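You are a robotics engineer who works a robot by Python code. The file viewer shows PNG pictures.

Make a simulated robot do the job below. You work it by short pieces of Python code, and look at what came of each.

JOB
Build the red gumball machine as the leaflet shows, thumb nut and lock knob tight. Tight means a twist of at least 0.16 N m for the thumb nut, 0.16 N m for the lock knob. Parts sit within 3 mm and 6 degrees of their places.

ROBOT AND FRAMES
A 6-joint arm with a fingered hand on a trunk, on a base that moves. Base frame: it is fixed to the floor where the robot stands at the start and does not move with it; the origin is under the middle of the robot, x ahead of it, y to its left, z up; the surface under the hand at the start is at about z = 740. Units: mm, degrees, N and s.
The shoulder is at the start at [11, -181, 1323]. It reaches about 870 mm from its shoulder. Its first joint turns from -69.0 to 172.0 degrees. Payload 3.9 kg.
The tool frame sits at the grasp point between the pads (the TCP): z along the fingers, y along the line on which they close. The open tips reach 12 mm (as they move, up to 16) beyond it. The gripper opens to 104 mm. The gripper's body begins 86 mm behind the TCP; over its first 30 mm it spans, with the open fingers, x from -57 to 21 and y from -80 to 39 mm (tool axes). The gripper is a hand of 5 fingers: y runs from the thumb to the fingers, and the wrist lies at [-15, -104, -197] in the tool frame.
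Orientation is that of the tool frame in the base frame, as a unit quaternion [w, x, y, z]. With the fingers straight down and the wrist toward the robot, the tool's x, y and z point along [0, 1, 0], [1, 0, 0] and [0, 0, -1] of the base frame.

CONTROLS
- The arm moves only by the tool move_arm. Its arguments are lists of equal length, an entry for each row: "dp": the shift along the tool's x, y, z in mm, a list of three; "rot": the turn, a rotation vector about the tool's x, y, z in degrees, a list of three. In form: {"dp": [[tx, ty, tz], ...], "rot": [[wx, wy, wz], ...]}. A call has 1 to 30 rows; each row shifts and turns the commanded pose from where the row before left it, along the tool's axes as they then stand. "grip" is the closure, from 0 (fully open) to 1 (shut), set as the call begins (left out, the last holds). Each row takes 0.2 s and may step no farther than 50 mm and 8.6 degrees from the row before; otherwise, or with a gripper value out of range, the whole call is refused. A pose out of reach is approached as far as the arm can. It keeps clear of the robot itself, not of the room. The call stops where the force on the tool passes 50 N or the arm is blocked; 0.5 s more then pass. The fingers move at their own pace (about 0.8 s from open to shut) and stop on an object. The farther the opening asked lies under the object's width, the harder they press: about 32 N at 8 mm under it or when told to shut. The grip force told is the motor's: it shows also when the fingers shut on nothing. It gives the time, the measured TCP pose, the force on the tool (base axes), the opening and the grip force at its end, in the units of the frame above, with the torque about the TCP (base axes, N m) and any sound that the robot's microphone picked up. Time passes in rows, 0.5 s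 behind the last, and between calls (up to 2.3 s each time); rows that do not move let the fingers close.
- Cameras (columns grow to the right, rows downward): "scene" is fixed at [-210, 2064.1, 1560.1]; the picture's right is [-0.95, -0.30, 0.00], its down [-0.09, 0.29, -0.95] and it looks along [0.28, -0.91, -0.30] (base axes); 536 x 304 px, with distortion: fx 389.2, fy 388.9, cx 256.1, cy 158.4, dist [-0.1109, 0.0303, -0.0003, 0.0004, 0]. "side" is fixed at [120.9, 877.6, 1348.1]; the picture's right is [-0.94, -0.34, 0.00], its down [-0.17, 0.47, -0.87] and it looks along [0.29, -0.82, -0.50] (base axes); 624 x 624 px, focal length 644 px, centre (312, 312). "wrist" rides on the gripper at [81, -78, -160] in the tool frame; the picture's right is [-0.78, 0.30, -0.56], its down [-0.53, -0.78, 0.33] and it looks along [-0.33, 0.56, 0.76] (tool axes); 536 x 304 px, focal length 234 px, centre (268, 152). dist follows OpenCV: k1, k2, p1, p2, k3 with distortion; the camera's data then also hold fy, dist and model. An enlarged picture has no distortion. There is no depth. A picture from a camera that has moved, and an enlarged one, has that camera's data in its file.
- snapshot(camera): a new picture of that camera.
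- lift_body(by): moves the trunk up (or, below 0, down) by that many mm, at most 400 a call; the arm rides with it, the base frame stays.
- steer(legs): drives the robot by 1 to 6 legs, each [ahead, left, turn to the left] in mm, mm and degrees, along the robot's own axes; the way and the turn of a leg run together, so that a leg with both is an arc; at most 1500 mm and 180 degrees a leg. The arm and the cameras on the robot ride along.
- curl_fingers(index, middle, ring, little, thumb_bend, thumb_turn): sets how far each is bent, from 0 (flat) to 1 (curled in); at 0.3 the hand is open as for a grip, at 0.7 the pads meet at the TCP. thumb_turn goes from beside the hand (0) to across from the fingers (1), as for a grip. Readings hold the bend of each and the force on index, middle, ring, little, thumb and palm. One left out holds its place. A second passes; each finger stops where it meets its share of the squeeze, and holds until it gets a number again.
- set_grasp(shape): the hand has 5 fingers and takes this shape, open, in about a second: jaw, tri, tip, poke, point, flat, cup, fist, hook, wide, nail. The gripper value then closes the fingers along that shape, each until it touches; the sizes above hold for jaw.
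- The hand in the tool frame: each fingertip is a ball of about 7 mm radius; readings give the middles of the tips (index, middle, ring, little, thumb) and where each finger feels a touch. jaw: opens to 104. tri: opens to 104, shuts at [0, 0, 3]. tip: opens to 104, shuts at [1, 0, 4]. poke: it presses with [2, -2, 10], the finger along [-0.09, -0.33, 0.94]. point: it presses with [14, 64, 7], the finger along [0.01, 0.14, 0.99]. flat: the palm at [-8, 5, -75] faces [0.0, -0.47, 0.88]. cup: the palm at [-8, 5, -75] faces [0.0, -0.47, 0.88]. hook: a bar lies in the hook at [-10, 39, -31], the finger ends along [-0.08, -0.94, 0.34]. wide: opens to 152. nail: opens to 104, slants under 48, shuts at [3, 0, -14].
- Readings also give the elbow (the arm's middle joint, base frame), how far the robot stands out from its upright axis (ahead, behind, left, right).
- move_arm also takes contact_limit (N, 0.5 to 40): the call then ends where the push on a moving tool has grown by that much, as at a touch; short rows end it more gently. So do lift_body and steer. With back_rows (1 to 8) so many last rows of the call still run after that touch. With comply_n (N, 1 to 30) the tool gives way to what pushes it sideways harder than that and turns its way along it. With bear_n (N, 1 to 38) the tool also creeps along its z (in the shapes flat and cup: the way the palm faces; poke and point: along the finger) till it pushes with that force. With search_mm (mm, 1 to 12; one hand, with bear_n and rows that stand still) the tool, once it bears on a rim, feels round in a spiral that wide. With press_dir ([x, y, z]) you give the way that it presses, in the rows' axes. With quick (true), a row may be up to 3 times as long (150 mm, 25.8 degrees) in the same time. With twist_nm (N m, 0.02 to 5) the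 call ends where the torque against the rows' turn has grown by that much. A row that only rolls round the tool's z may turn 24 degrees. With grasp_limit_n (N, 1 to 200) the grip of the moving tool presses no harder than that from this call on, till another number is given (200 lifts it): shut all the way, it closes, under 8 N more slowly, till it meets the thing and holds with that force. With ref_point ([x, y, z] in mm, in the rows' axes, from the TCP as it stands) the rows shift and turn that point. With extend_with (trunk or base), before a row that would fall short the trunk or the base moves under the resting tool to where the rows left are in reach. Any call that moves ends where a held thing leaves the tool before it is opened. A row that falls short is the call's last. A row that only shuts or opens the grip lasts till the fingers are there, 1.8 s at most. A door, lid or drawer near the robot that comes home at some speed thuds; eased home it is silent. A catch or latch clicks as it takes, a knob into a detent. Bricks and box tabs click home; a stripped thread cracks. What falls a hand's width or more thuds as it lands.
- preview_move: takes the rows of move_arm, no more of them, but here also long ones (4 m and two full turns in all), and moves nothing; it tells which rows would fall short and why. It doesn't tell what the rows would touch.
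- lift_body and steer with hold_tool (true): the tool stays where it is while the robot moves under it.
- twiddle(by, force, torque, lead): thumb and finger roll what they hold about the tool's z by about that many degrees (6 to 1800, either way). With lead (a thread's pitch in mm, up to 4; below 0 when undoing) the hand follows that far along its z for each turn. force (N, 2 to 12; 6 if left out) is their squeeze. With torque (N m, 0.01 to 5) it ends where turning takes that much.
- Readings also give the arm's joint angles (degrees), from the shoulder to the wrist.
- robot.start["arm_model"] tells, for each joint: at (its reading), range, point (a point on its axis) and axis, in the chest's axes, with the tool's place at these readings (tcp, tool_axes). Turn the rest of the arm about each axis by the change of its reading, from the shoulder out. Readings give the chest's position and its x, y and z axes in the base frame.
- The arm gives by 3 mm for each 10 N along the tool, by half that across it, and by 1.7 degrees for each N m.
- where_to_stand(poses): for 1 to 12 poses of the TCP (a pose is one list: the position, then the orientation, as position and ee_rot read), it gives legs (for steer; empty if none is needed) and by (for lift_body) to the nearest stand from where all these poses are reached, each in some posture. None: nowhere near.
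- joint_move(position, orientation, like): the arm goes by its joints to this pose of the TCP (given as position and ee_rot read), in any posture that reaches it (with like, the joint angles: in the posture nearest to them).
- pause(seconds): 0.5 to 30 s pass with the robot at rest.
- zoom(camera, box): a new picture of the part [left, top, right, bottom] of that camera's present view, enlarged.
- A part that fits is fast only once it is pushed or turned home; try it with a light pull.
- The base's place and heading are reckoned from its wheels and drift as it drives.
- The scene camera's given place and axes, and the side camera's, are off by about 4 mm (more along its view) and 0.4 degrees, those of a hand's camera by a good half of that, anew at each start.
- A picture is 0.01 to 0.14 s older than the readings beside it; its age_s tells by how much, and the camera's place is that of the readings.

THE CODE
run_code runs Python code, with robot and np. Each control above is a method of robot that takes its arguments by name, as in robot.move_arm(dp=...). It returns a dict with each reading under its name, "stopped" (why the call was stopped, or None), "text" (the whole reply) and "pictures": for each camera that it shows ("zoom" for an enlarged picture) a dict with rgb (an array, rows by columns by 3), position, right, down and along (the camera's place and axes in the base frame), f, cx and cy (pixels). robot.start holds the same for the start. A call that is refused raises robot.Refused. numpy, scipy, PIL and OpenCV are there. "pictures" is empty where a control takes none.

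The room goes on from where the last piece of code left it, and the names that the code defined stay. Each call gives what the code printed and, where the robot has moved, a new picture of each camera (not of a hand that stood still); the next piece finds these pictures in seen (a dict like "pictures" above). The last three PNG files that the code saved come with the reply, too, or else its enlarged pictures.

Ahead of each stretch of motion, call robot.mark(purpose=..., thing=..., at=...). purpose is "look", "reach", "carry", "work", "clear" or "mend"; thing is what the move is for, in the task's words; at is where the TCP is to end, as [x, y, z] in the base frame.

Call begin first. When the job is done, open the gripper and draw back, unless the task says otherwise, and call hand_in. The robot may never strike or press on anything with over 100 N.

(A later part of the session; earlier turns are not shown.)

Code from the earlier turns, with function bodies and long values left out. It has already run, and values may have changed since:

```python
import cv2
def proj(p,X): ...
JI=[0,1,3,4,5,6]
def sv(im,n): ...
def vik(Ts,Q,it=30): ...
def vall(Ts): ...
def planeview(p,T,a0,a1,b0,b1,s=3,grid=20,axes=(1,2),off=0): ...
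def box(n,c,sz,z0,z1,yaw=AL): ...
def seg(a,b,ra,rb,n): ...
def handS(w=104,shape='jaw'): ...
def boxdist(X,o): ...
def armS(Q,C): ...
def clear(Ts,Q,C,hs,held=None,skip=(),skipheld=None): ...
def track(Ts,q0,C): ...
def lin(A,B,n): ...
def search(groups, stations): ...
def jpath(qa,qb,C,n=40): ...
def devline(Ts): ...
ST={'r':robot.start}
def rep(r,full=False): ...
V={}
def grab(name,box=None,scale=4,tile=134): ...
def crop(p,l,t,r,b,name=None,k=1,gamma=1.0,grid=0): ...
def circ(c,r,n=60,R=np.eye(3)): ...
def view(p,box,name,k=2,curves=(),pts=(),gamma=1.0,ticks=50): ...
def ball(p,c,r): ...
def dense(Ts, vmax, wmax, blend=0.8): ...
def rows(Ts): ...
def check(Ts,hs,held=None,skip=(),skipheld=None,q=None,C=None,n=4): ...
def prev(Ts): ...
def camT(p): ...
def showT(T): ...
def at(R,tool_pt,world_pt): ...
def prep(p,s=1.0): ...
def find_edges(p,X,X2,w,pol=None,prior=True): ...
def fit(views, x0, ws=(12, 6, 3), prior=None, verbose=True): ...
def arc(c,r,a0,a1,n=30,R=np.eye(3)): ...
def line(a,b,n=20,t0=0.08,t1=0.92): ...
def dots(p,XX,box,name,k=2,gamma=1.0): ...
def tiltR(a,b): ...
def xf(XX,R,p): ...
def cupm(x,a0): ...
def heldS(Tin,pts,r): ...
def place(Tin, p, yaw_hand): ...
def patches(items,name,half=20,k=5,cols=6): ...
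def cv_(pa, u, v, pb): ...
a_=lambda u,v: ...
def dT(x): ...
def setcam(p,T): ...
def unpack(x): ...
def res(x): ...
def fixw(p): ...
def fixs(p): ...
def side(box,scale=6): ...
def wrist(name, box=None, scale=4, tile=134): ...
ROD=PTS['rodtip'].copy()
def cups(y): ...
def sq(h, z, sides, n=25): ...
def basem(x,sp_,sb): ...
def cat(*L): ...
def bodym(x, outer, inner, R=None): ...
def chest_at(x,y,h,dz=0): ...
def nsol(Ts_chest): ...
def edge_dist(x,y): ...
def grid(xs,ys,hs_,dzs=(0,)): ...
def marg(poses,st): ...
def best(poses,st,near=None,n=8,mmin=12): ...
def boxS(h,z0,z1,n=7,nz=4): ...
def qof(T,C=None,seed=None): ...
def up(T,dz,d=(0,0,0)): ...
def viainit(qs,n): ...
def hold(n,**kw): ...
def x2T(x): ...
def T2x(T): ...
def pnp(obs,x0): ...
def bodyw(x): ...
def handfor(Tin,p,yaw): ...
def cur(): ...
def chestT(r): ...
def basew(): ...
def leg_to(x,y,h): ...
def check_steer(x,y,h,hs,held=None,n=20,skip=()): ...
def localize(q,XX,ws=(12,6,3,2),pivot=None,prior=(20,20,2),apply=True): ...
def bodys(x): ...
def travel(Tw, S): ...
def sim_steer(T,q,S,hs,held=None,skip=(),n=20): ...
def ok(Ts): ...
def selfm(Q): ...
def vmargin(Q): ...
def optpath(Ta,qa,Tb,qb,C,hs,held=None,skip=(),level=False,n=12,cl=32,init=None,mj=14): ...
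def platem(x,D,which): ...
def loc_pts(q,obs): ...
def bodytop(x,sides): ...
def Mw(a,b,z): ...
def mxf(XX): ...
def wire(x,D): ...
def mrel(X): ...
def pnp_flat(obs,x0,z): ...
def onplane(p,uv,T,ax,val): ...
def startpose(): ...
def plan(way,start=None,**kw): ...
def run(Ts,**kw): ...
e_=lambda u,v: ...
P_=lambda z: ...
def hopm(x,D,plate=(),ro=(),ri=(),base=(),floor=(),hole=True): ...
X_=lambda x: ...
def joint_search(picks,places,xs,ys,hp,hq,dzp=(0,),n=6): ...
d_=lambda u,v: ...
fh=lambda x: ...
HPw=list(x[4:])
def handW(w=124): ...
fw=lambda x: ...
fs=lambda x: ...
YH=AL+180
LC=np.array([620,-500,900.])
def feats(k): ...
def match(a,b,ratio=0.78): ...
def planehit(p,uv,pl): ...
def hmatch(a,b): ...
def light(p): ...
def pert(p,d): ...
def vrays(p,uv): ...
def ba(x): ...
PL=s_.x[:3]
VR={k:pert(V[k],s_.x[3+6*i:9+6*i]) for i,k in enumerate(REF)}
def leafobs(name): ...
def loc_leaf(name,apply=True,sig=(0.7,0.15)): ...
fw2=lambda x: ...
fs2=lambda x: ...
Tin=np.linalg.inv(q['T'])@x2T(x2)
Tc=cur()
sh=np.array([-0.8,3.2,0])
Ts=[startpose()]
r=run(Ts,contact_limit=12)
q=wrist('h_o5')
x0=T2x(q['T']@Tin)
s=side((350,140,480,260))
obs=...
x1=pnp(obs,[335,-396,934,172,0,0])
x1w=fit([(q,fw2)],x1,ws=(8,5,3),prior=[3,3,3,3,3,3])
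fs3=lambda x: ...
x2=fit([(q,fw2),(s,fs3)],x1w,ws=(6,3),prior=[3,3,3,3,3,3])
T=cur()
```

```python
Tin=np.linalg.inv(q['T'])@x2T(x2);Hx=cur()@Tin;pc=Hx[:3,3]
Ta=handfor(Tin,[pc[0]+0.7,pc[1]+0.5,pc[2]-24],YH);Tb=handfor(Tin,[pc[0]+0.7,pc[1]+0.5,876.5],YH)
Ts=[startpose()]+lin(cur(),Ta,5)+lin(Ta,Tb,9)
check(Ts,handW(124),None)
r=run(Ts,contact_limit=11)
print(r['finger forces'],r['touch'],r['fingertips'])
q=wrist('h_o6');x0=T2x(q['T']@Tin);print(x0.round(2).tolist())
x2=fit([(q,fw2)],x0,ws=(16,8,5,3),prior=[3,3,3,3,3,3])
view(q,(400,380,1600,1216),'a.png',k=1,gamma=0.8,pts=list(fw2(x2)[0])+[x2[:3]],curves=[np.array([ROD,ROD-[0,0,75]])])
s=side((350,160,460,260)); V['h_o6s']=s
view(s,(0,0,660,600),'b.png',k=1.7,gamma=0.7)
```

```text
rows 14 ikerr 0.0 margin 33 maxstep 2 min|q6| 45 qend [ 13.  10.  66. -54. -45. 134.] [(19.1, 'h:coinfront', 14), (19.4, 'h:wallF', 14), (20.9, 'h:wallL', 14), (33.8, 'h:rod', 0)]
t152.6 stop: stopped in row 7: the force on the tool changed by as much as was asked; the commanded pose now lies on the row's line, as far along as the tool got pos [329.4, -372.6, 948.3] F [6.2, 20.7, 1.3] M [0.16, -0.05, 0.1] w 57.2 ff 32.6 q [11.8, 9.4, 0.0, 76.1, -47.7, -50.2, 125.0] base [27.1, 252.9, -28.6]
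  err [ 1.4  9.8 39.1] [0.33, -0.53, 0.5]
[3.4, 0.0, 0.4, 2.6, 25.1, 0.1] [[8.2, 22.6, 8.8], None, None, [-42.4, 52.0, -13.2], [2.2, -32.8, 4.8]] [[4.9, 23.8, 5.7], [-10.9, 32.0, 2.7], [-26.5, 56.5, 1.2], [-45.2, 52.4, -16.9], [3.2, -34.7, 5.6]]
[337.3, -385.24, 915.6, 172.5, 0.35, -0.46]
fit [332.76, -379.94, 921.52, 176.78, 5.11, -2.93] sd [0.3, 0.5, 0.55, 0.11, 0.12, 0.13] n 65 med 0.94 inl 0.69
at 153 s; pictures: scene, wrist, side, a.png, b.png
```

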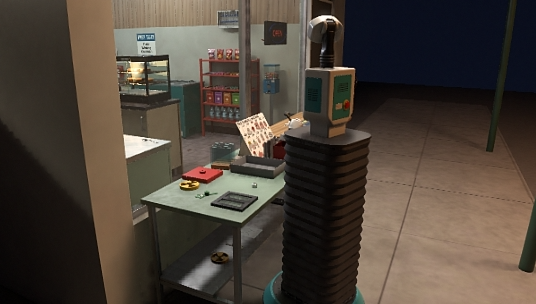

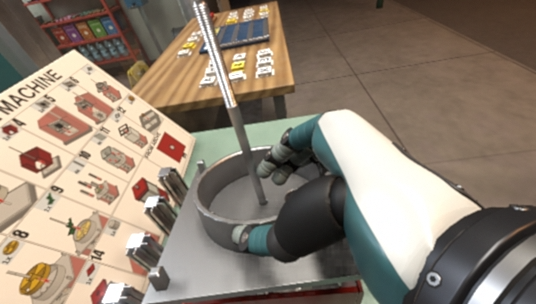

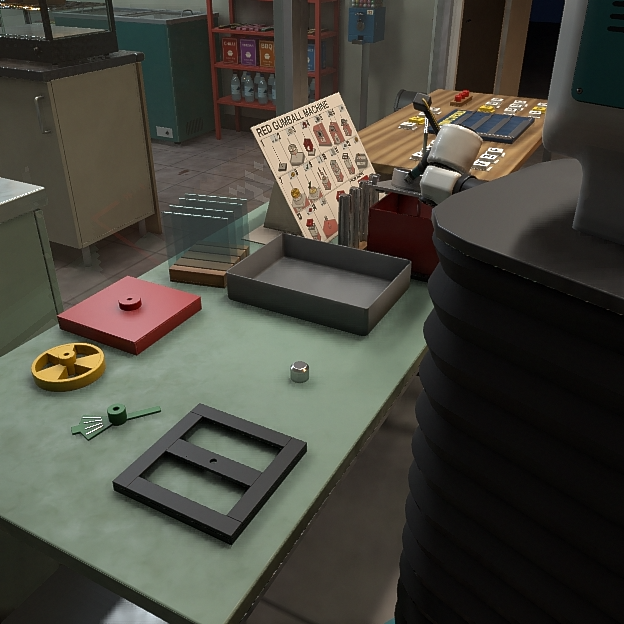

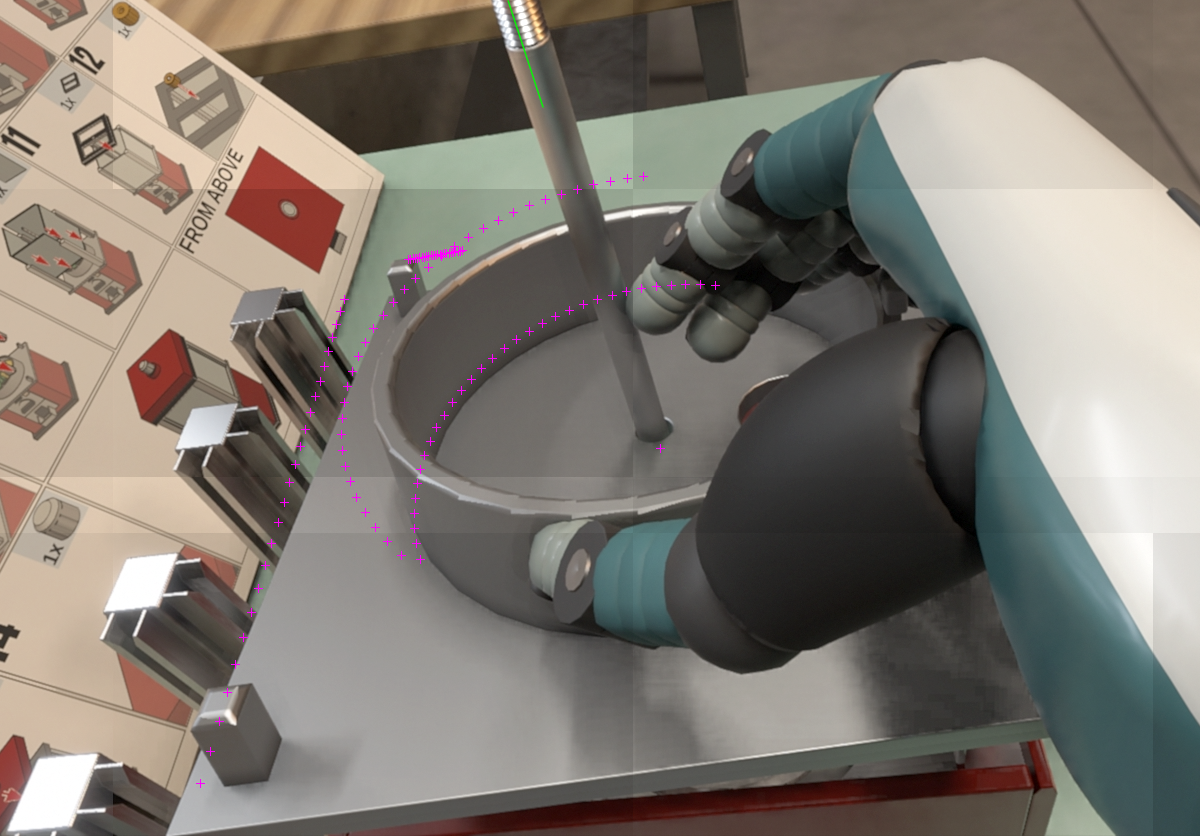

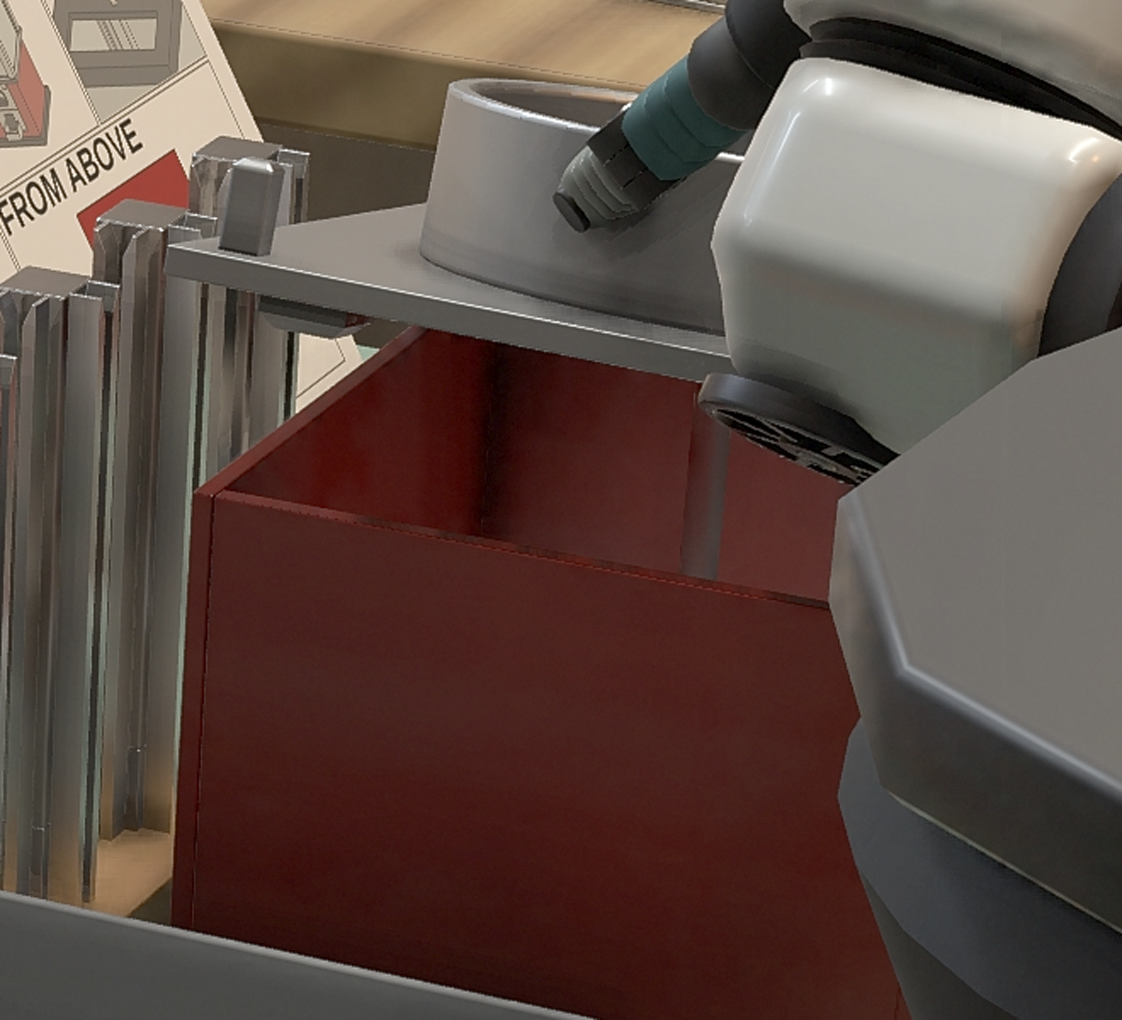

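```python
print(r['text'])
obs=[(s,[-89.4,-89.4,0],(167/1.7,246/1.7)),(q,[0,0,0],(400+655,380+430)),(q,[-89.4,-89.4,0],(400+167,380+835)),(q,[-89.4,89.4,0],(400+393,380+297))]
x1=pnp(obs,[335,-396,900,172,10,-3])
fw3=lambda x: hopm(x,HPw,plate=[('F',(-80,50)),('R',(-80,60))],ro=[(100,270)],ri=[],base=[(215,255)],floor=[(110,190)],hole=False)
x1w=fit([(q,fw3)],x1,ws=(12,8,5,3),prior=[3,3,3,3,3,3])
fs3=lambda x: hopm(x,HPw,plate=[('R',(-85,10))],hole=False)
x2=fit([(q,fw3),(s,fs3)],x1w,ws=(6,3),prior=[3,3,3,3,3,3])
view(q,(400,380,1600,1216),'a.png',k=1,gamma=0.8,pts=list(fw3(x2)[0])+[x2[:3]],curves=[np.array([ROD,ROD-[0,0,75]]),np.array([Mw(a*79.6,b*79.6,873.6) for a,b in [(1,1),(-1,1),(-1,-1)]])])
T=cur();Hx=x2T(x2);print([ (np.linalg.inv(Hx)@T@np.r_[t,1])[:3].round(1).tolist() for t in ST['r']['touch'] if t])
print('tips',[ (np.linalg.inv(Hx)@T@np.r_[t,1])[:3].round(1).tolist() for t in ST['r']['fingertips']])
for a,b_ in [(1,1),(1,-1),(-1,-1),(-1,1)]: print(a,b_,'foot',mrel((Hx@np.r_[a*74,b_*74,-14,1])[:3]),'under',mrel((Hx@np.r_[a*79,b_*79,-6,1])[:3]))
```

```text
time_s: 152.6
position: [329.4, -372.6, 948.3]
ee_rot: [0.162, 0.887, -0.197, 0.384]
force: [6.2, 20.7, 1.3]
moment: [0.16, -0.05, 0.1]
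width: 57.2
finger_force: 32.6
shape: wide
bend: [0.55, 0.51, 0.33, 0.34, 0.41, 0.98]
finger forces: [3.4, 0.0, 0.4, 2.6, 25.1, 0.1]
fingertips: [[4.9, 23.8, 5.7], [-10.9, 32.0, 2.7], [-26.5, 56.5, 1.2], [-45.2, 52.4, -16.9], [3.2, -34.7, 5.6]]
touch: [[8.2, 22.6, 8.8], -, -, [-42.4, 52.0, -13.2], [2.2, -32.8, 4.8]]
joint angles: [11.8, 9.4, 0.0, 76.1, -47.7, -50.2, 125.0]
elbow: [6.7, -3.2, 1038.8]
joints allow a turn about the tool's z of: [80.0, -70.0]
trunk travel left (down, up): [-454.0, 3.0]
robot x, y, heading: [27.1, 252.9, -28.6]
stands out: [585.0, 306.0, 284.0, 474.0]
chest position: [0.2, 267.9, 1352.9]
chest axes: [[0.8781, -0.4785, 0.0002], [0.4785, 0.8781, -0.0014], [0.0005, 0.0013, 1.0]]
stops so far: 1, the hardest at 56 N
stopped in row 7: the force on the tool changed by as much as was asked; the commanded pose now lies on the row's line, as far along as the tool got
pnp [334.65, -397.45, 905.06, 175.59, 14.09, -3.5] 1.3
fit [335.95, -398.11, 903.64, 175.98, 13.7, -4.0] sd [0.11, 0.13, 0.22, 0.06, 0.08, 0.08] n 121 med 0.38 inl 0.90
fit [335.5, -397.57, 904.39, 176.08, 14.0, -4.08] sd [0.07, 0.04, 0.1, 0.05, 0.04, 0.07] n 147 med 0.24 inl 0.88
[[1.9, -11.6, 45.8], [61.6, 1.5, 32.4], [-13.2, -60.3, 22.8]]
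tips [[6.6, -12.3, 45.6], [22.4, -6.9, 38.8], [43.6, 13.0, 37.5], [65.9, -0.2, 32.6], [-15.2, -61.4, 22.4]]
1 1 foot [-68.2 -74.5 868.7] under [-73.1 -81.6 874.9]
1 -1 foot [-79.3  68.5 905.1] under [-85.   71.  913.8]
-1 -1 foot [ 68.2  78.  913. ] under [ 72.5  81.1 922.3]
-1 1 foot [ 79.3 -65.1 876.6] under [ 84.4 -71.6 883.4]
at 153 s; pictures: a.png
```

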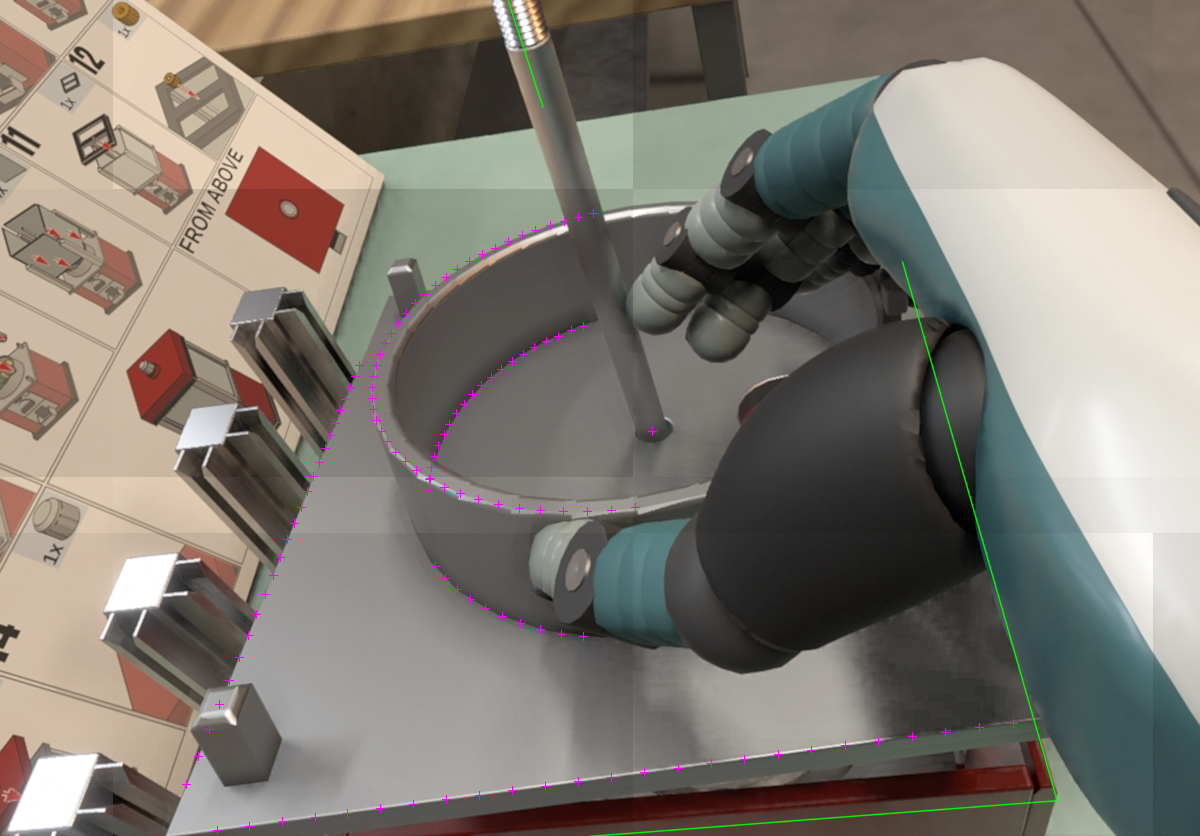

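```python
Tin=np.linalg.inv(q['T'])@x2T(x2);Hx=cur()@Tin
Hf=x2T([Hx[0,3]+0.3,Hx[1,3]+1.0,879.6,YH,0,0])
Ts=[cur()]+[H@np.linalg.inv(Tin) for H in lin(Hx,Hf,12)]
Q=check(Ts,handW(60),None,n=6);print(ok(Ts),selfm(Q).min(),Q[-1][JI].round());print(Ts[-1].round(2))
C=chestT(ST['r']);Xa,ra=armS(Q,C);print(Xa[-1].round(),Ts[-1]@np.r_[-15,-104,-197,1])
tc=np.array([2.2,-32.8,4.8,1]);print([(T@tc)[:3].round(1).tolist() for T in Ts[::4]])
```

```text
rows 12 ikerr 0.0 margin 21 maxstep 3 min|q6| 48 qend [ 14.   6.  58. -81. -49. 151.] [(1.9, 'h:rod', 12), (21.9, 'h:wallL', 12), (30.5, 'h:wallF', 12), (31.3, 'h:coinfront', 12), (62.0, 'h:wallB', 12), (79.1, 'h:wallR', 12)]
True 16.357984897319955 [ 14.   6.  58. -81. -49. 151.]
[[   0.7   -0.5    0.5  336.6]
 [  -0.1   -0.8   -0.6 -361. ]
 [   0.7    0.4   -0.6  915.9]
 [   0.     0.     0.     1. ]]
[[ -23.   56. 1227.]
 [  -8.   39. 1165.]
 [   7.   23. 1102.]
 [  23.    6. 1040.]
 [  57.  -17. 1011.]
 [  92.  -41.  982.]
 [ 134.  -66.  966.]
 [ 176.  -92.  951.]
 [ 217. -118.  935.]
 [ 259. -144.  919.]] [ 273.6 -156.1  978.1    1. ]
[[350.7, -345.8, 942.0], [352.9, -343.0, 929.0], [355.1, -340.6, 915.8], [357.3, -338.7, 902.4]]
at 153 s; pictures: scene, wrist, side
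```

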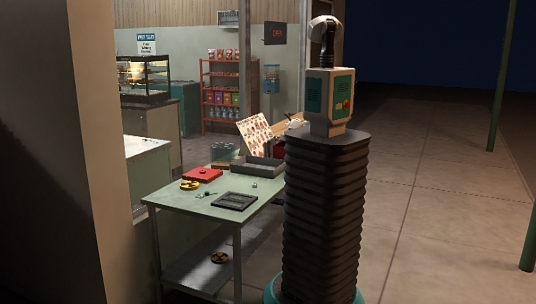

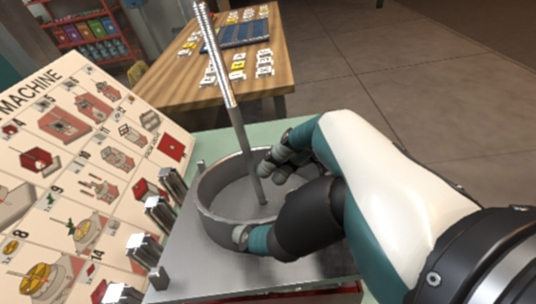

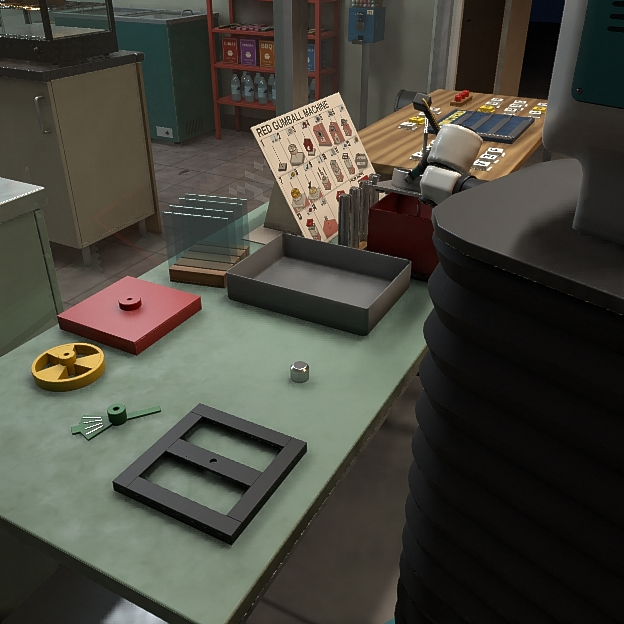

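```python
robot.mark(purpose='mend',thing='hopper deck',at=[float(v) for v in Ts[-1][:3,3]])
r=hold(3,grasp_limit_n=12)
print(r['finger forces'],r['touch'],r['fingertips'])
q=wrist('h_o7');x0=T2x(q['T']@Tin);print(x0.round(2).tolist())
x2=fit([(q,fw3)],x0,ws=(16,8,5,3),prior=[3,3,3,3,3,3])
view(q,(400,380,1600,1216),'a.png',k=1,gamma=0.8,pts=list(fw3(x2)[0])+[x2[:3]],curves=[np.array([ROD,ROD-[0,0,75]]),np.array([Mw(a*79.6,b*79.6,873.6) for a,b in [(1,1),(-1,1),(-1,-1)]])])
```

```text
t153.8 stop: stopped in row 3: the held thing left the tool; the commanded pose is now the measured one pos [330.9, -372.9, 949.2] F [5.0, 11.8, -0.7] M [0.06, -0.03, -0.01] w 48.8 ff 5.6 q [12.0, 9.1, 0.0, 75.8, -48.5, -49.8, 125.1] base [26.9, 252.6, -28.7]
[0.6, 0.0, 0.0, 0.5, 12.5, 0.0] [[9.5, 23.5, 7.0], None, None, [-40.6, 61.0, -16.3], [0.9, -33.4, 4.2]] [[4.8, 26.6, 3.2], [-10.8, 29.9, 2.7], [-27.2, 47.8, 0.5], [-42.5, 59.1, -21.0], [1.0, -34.5, 3.1]]
[337.19, -397.56, 905.08, 176.37, 13.84, -4.02]
fit [335.85, -396.02, 903.0, 175.81, 12.9, -4.0] sd [0.11, 0.13, 0.23, 0.06, 0.08, 0.08] n 117 med 0.37 inl 0.90
at 154 s; pictures: scene, wrist, side, a.png
```

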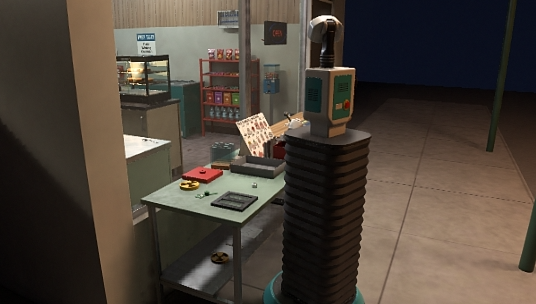

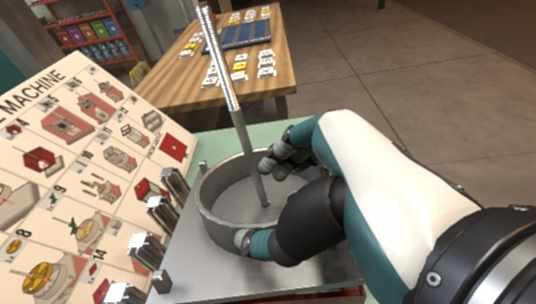

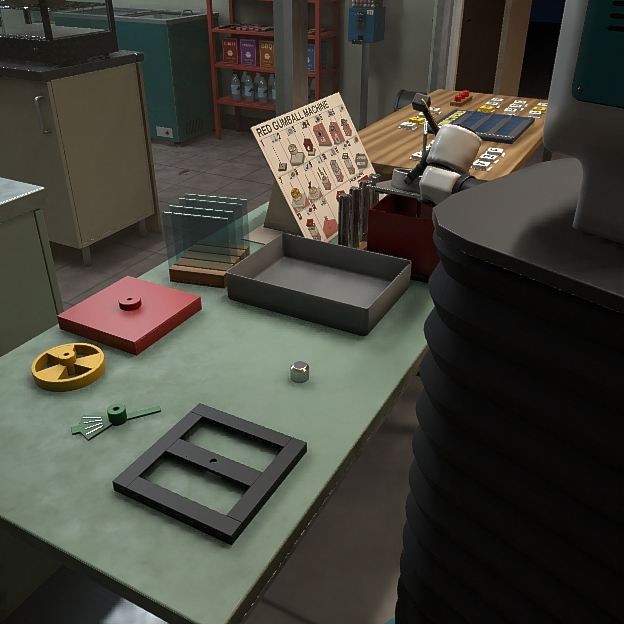

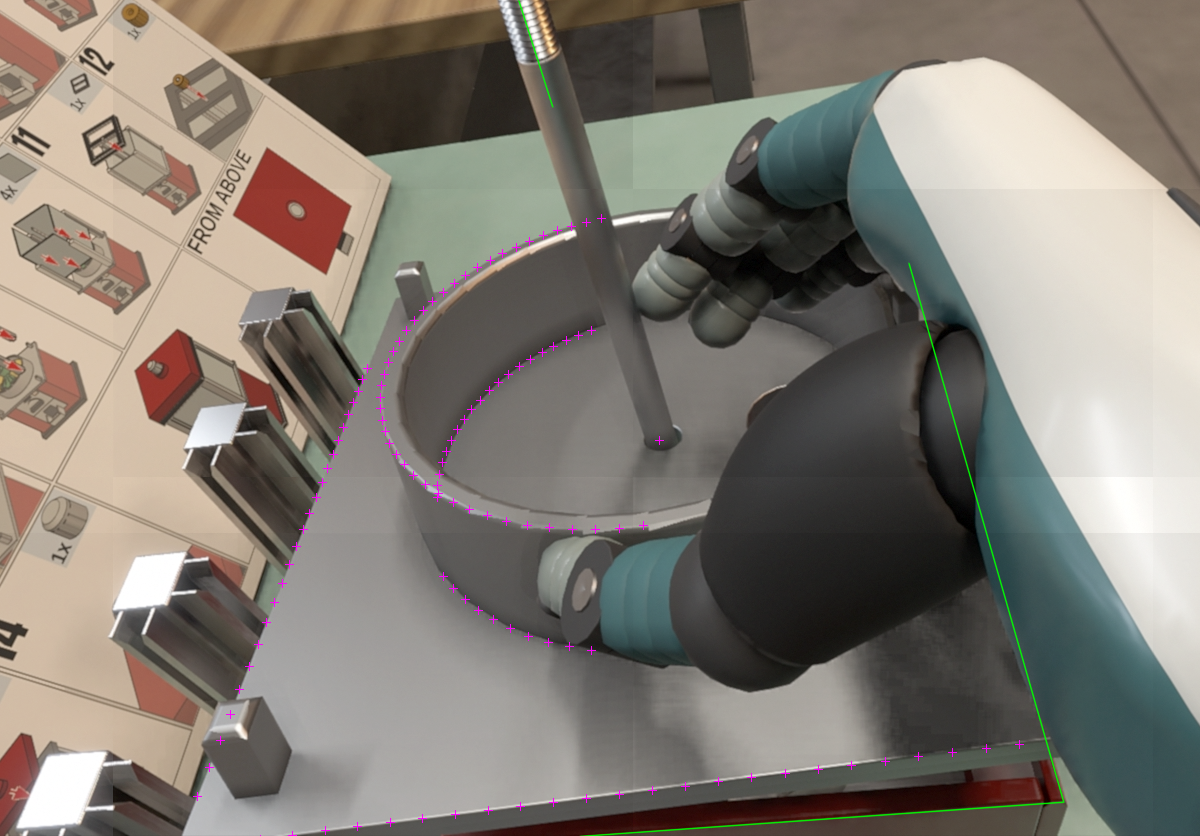

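```python
Tin=np.linalg.inv(q['T'])@x2T(x2);Hx=cur()@Tin
Hf=x2T([Hx[0,3],Hx[1,3],879.0,YH-0.3,0,0])
Ts=[cur()]+[H@np.linalg.inv(Tin) for H in lin(Hx,Hf,10)]
r=run(Ts,contact_limit=9)
print(r['finger forces'],r['touch'],r['fingertips'])
q=wrist('h_o8');x0=T2x(q['T']@Tin);print(x0.round(2).tolist())
x2=fit([(q,fw3)],x0,ws=(16,8,5,3),prior=[3,3,3,3,3,3])
view(q,(400,380,1600,1216),'a.png',k=1,gamma=0.8,pts=list(fw3(x2)[0])+[x2[:3]],curves=[np.array([ROD,ROD-[0,0,75]]),np.array([Mw(a*79.6,b*79.6,873.6) for a,b in [(1,1),(-1,1),(-1,-1)]])])
s=side((350,160,460,260)); V['h_o8s']=s
view(s,(0,0,660,600),'b.png',k=1.7,gamma=0.7)
```

```text
t156.8 stop: stopped in row 10: the held thing left the tool; the commanded pose is now the measured one pos [335.6, -361.0, 919.7] F [-0.5, 4.7, -0.4] M [0.08, -0.01, -0.01] w 54.5 ff 5.4 q [13.2, 6.0, 0.0, 60.6, -78.9, -49.2, 148.4] base [26.9, 252.7, -28.6]
  err [-0.7  2.1  1.7] [0.16, -0.45, 0.17]
[1.3, 0.1, 0.0, 0.9, 5.7, 0.0] [[9.2, 35.8, 12.5], None, None, [-42.1, 51.3, -17.2], [0.6, -31.4, 4.8]] [[5.8, 33.3, 3.6], [-11.7, 33.5, 3.7], [-27.9, 47.8, 0.9], [-42.9, 56.2, -18.3], [1.0, -34.5, 3.1]]
[335.52, -393.82, 880.61, 171.91, 0.16, -0.45]
fit [336.02, -396.2, 880.49, 172.31, -0.19, 0.06] sd [0.08, 0.16, 0.21, 0.06, 0.07, 0.09] n 124 med 0.39 inl 0.88
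at 157 s; pictures: scene, wrist, side, a.png, b.png
```

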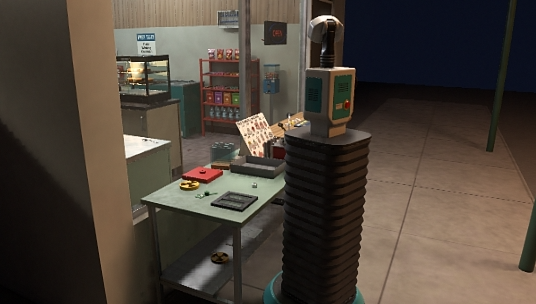

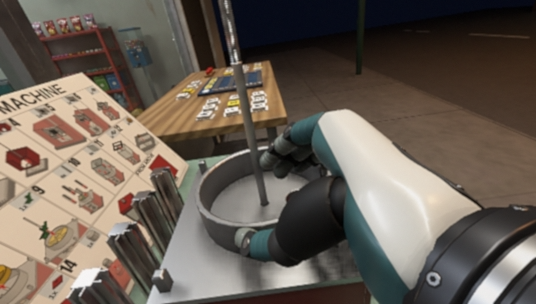

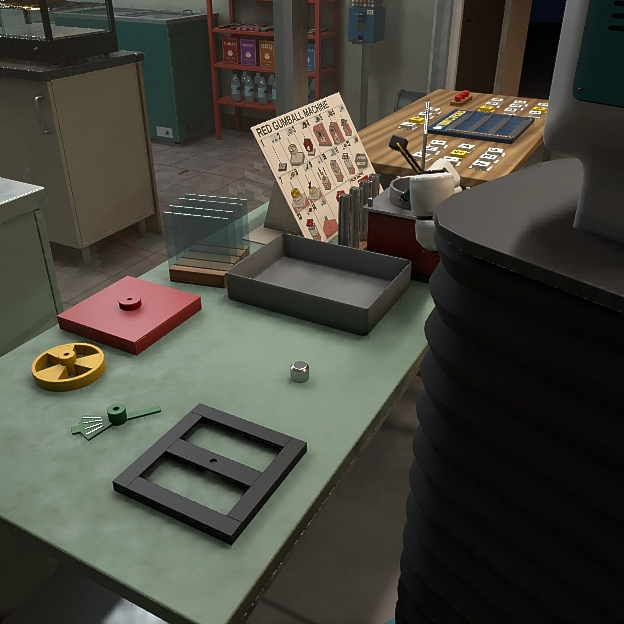

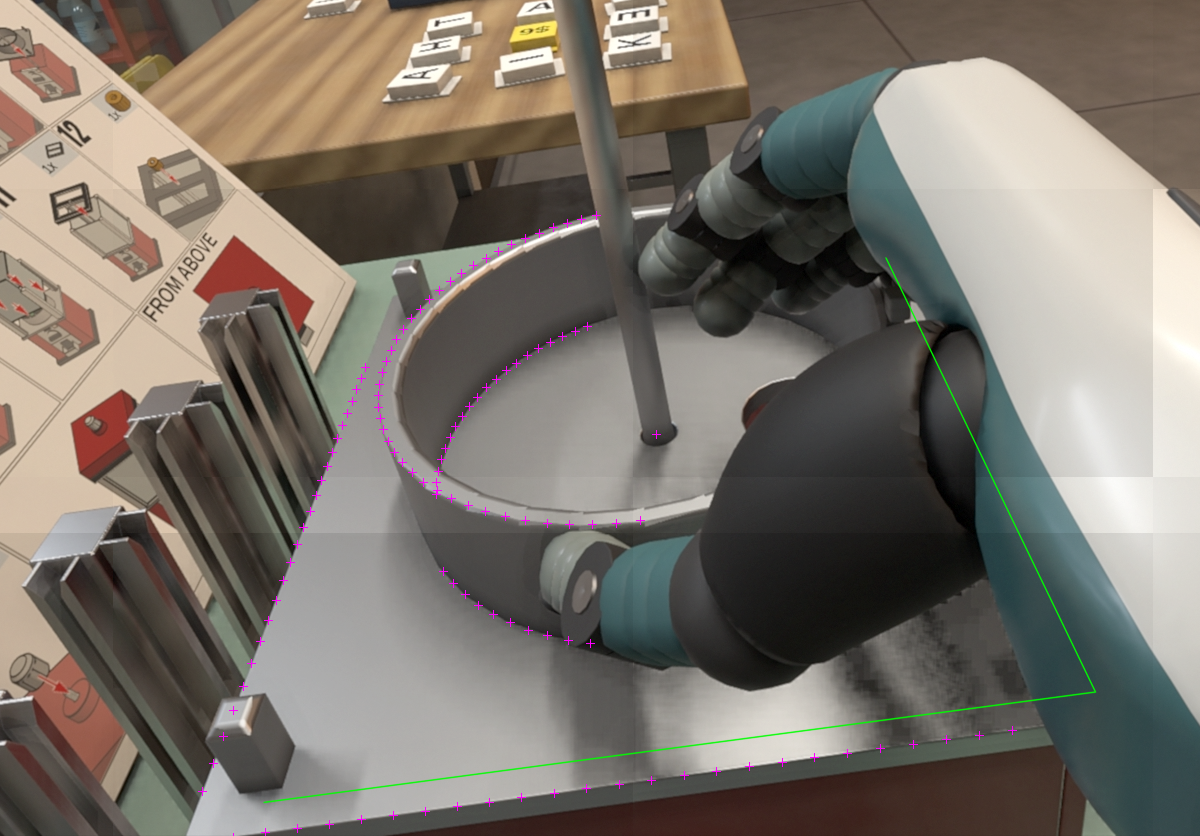

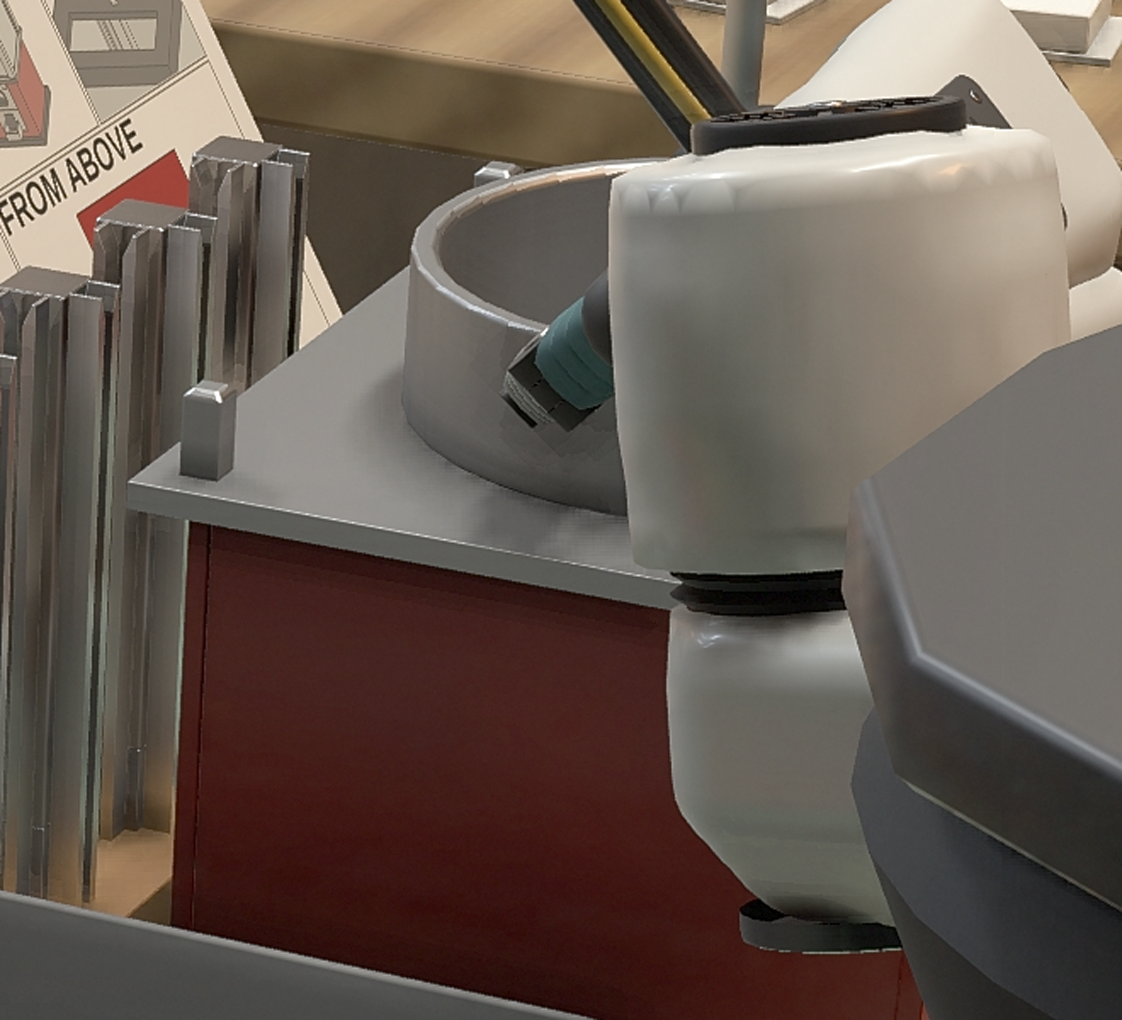

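```python
HOPs=x2.copy()
def leafrect(p,u0,u1,v0,v1,k):
    az,el=np.radians(PL[:2]);n=np.array([np.cos(el)*np.cos(az),np.cos(el)*np.sin(az),np.sin(el)]);O=LC+n*PL[2]
    ex=np.cross([0,0,1.],n);ex/=np.linalg.norm(ex);ey=np.cross(ex,n)
    U,W=np.meshgrid(np.arange(u0,u1,1/k),np.arange(v0,v1,1/k));X=O+U[...,None]*ex+W[...,None]*ey
    uv=proj(p,X.reshape(-1,3)).reshape(*U.shape,2).astype(np.float32)-0.5
    return cv2.remap(np.ascontiguousarray(p['rgb']).astype(np.uint8),uv[...,0],uv[...,1],cv2.INTER_CUBIC)
sv(leafrect(VR['c4'],-200,330,-140,200,2.6),'a.png')
sv(leafrect(V['h_o1'],-200,330,-140,200,2.6),'b.png')
```

```text
at 157 s; pictures: a.png, b.png
```

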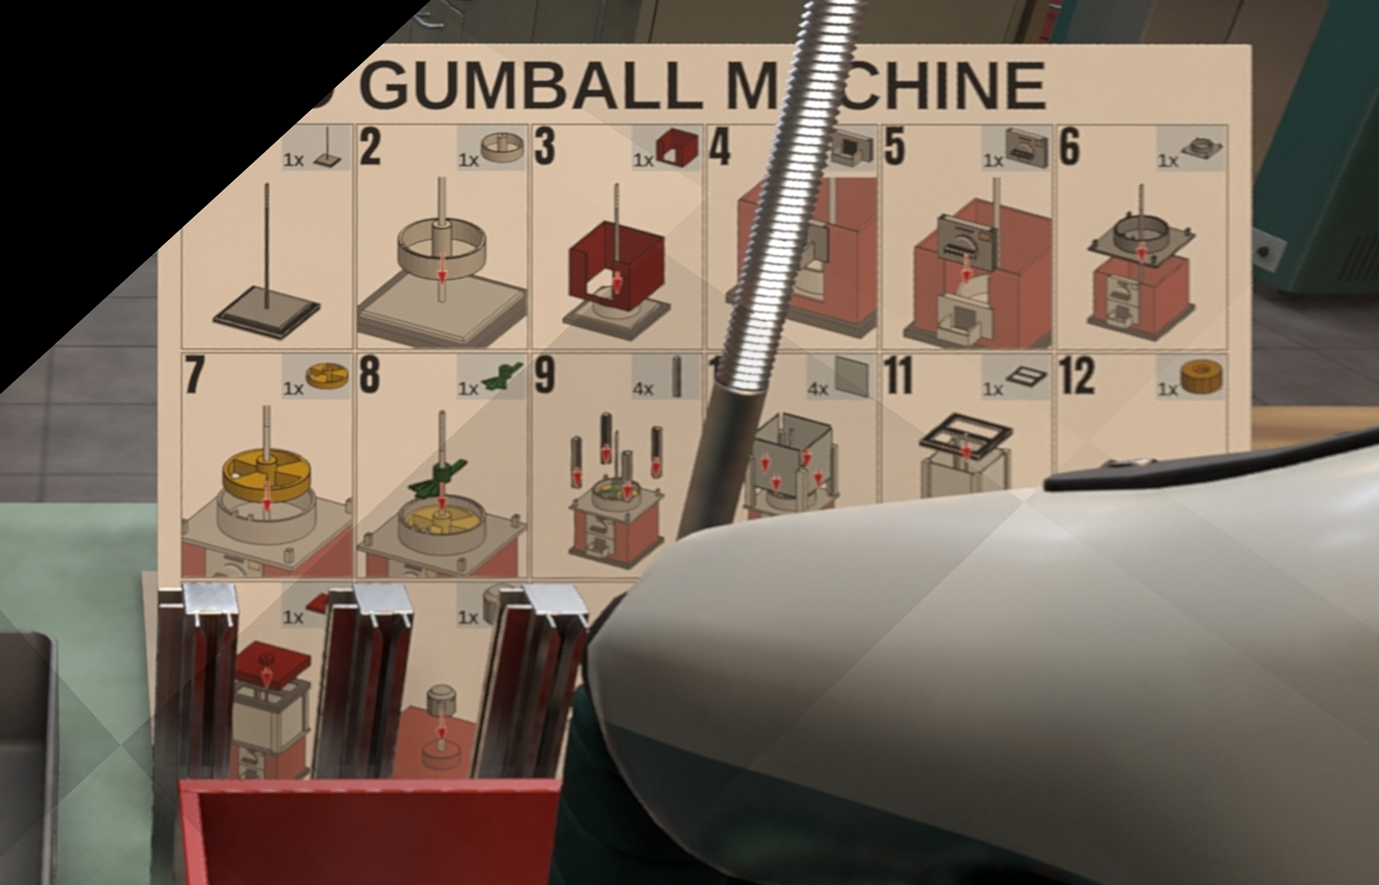

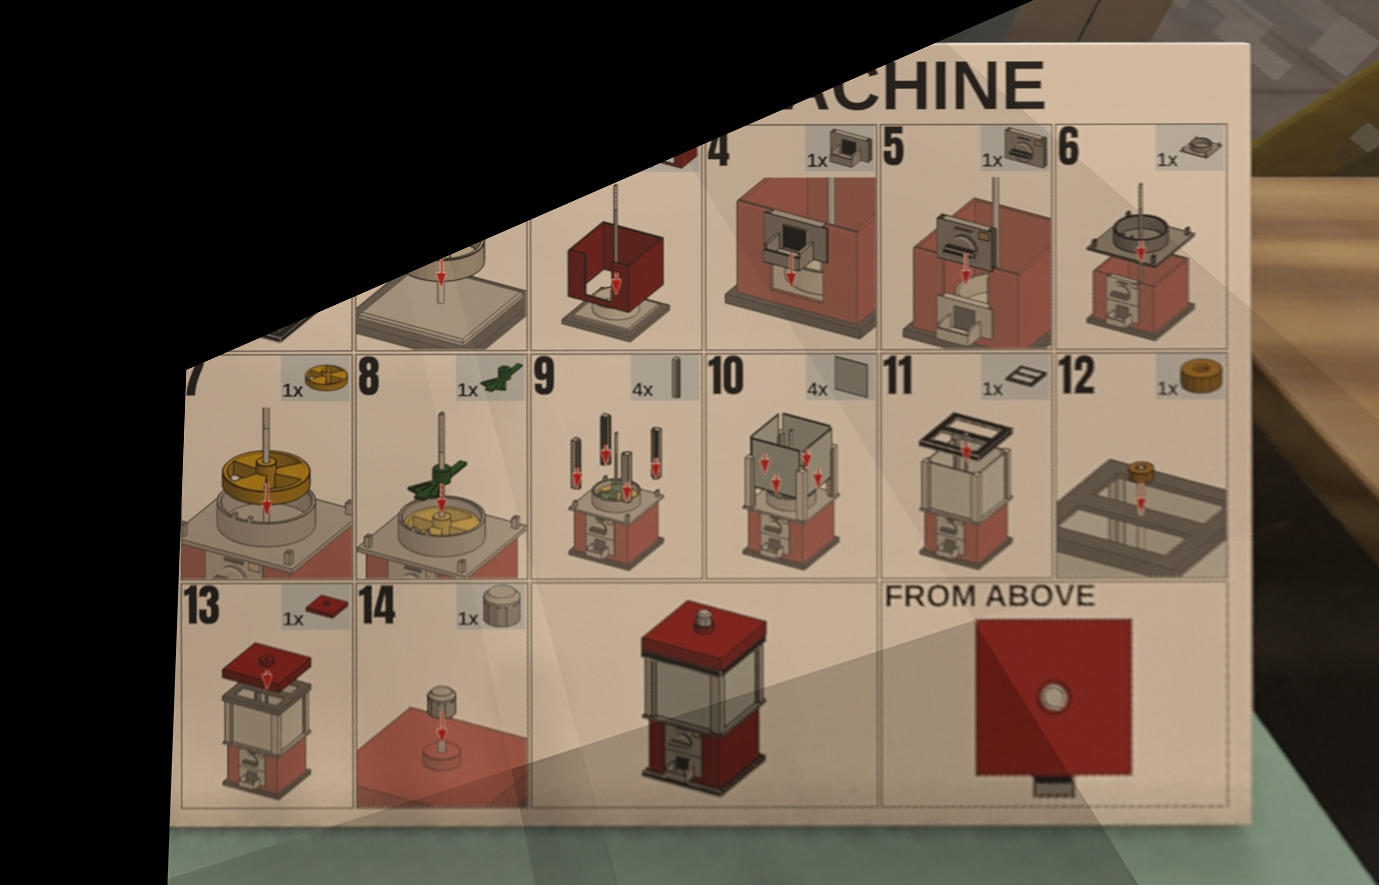

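```python
print([(k,round(float(np.linalg.norm(V[k]['position']-np.array([660,-410,860]))))) for k in V if 'T' in V[k]])
for k in ['h_o5','h_o6','h_o8']:
    loc=loc_leaf(k,apply=False)
ims=[leafrect(V[k],-135,5,-8,85,10) for k in ['h_o5','b5']]
sv(ims[0],'a.png');sv(ims[1],'b.png')
z=robot.zoom(camera='wrist',box=[0,170,110,280])['pictures']['zoom']; sv(z['rgb'],'c.png')
```

```text
[('w1', 513), ('w2', 448), ('w3', 434), ('w4', 459), ('w5', 493), ('w6', 593), ('w7', 599), ('w8', 510), ('w9', 417), ('b1', 666), ('b2', 653), ('b3', 658), ('b4', 657), ('b5', 507), ('b6', 530), ('b7', 330), ('b8', 328), ('b9', 328), ('c1', 769), ('c2', 749), ('c3', 757), ('c4', 588), ('c5', 533), ('d1', 645), ('d2', 622), ('d3', 635), ('d4', 635), ('d5', 507), ('d6', 500), ('h1', 524), ('h_at', 463), ('h_g', 463), ('h_l', 479), ('h_pre', 550), ('h_o1', 526), ('h_o2', 511), ('h_o3', 462), ('h_o4', 493), ('h_o5', 453), ('h_o6', 448), ('h_o7', 448), ('h_o8', 419)]
leaf n 2672 x [0.76, -0.03, -0.52, 0.01, 0.18, -0.04] med 0.26
leaf n 2313 x [0.45, -0.45, -0.59, -0.06, 0.19, 0.01] med 0.25
leaf n 1731 x [0.73, -0.63, -0.41, -0.11, 0.15, -0.07] med 0.31
at 157 s; pictures: a.png, b.png, c.png
```

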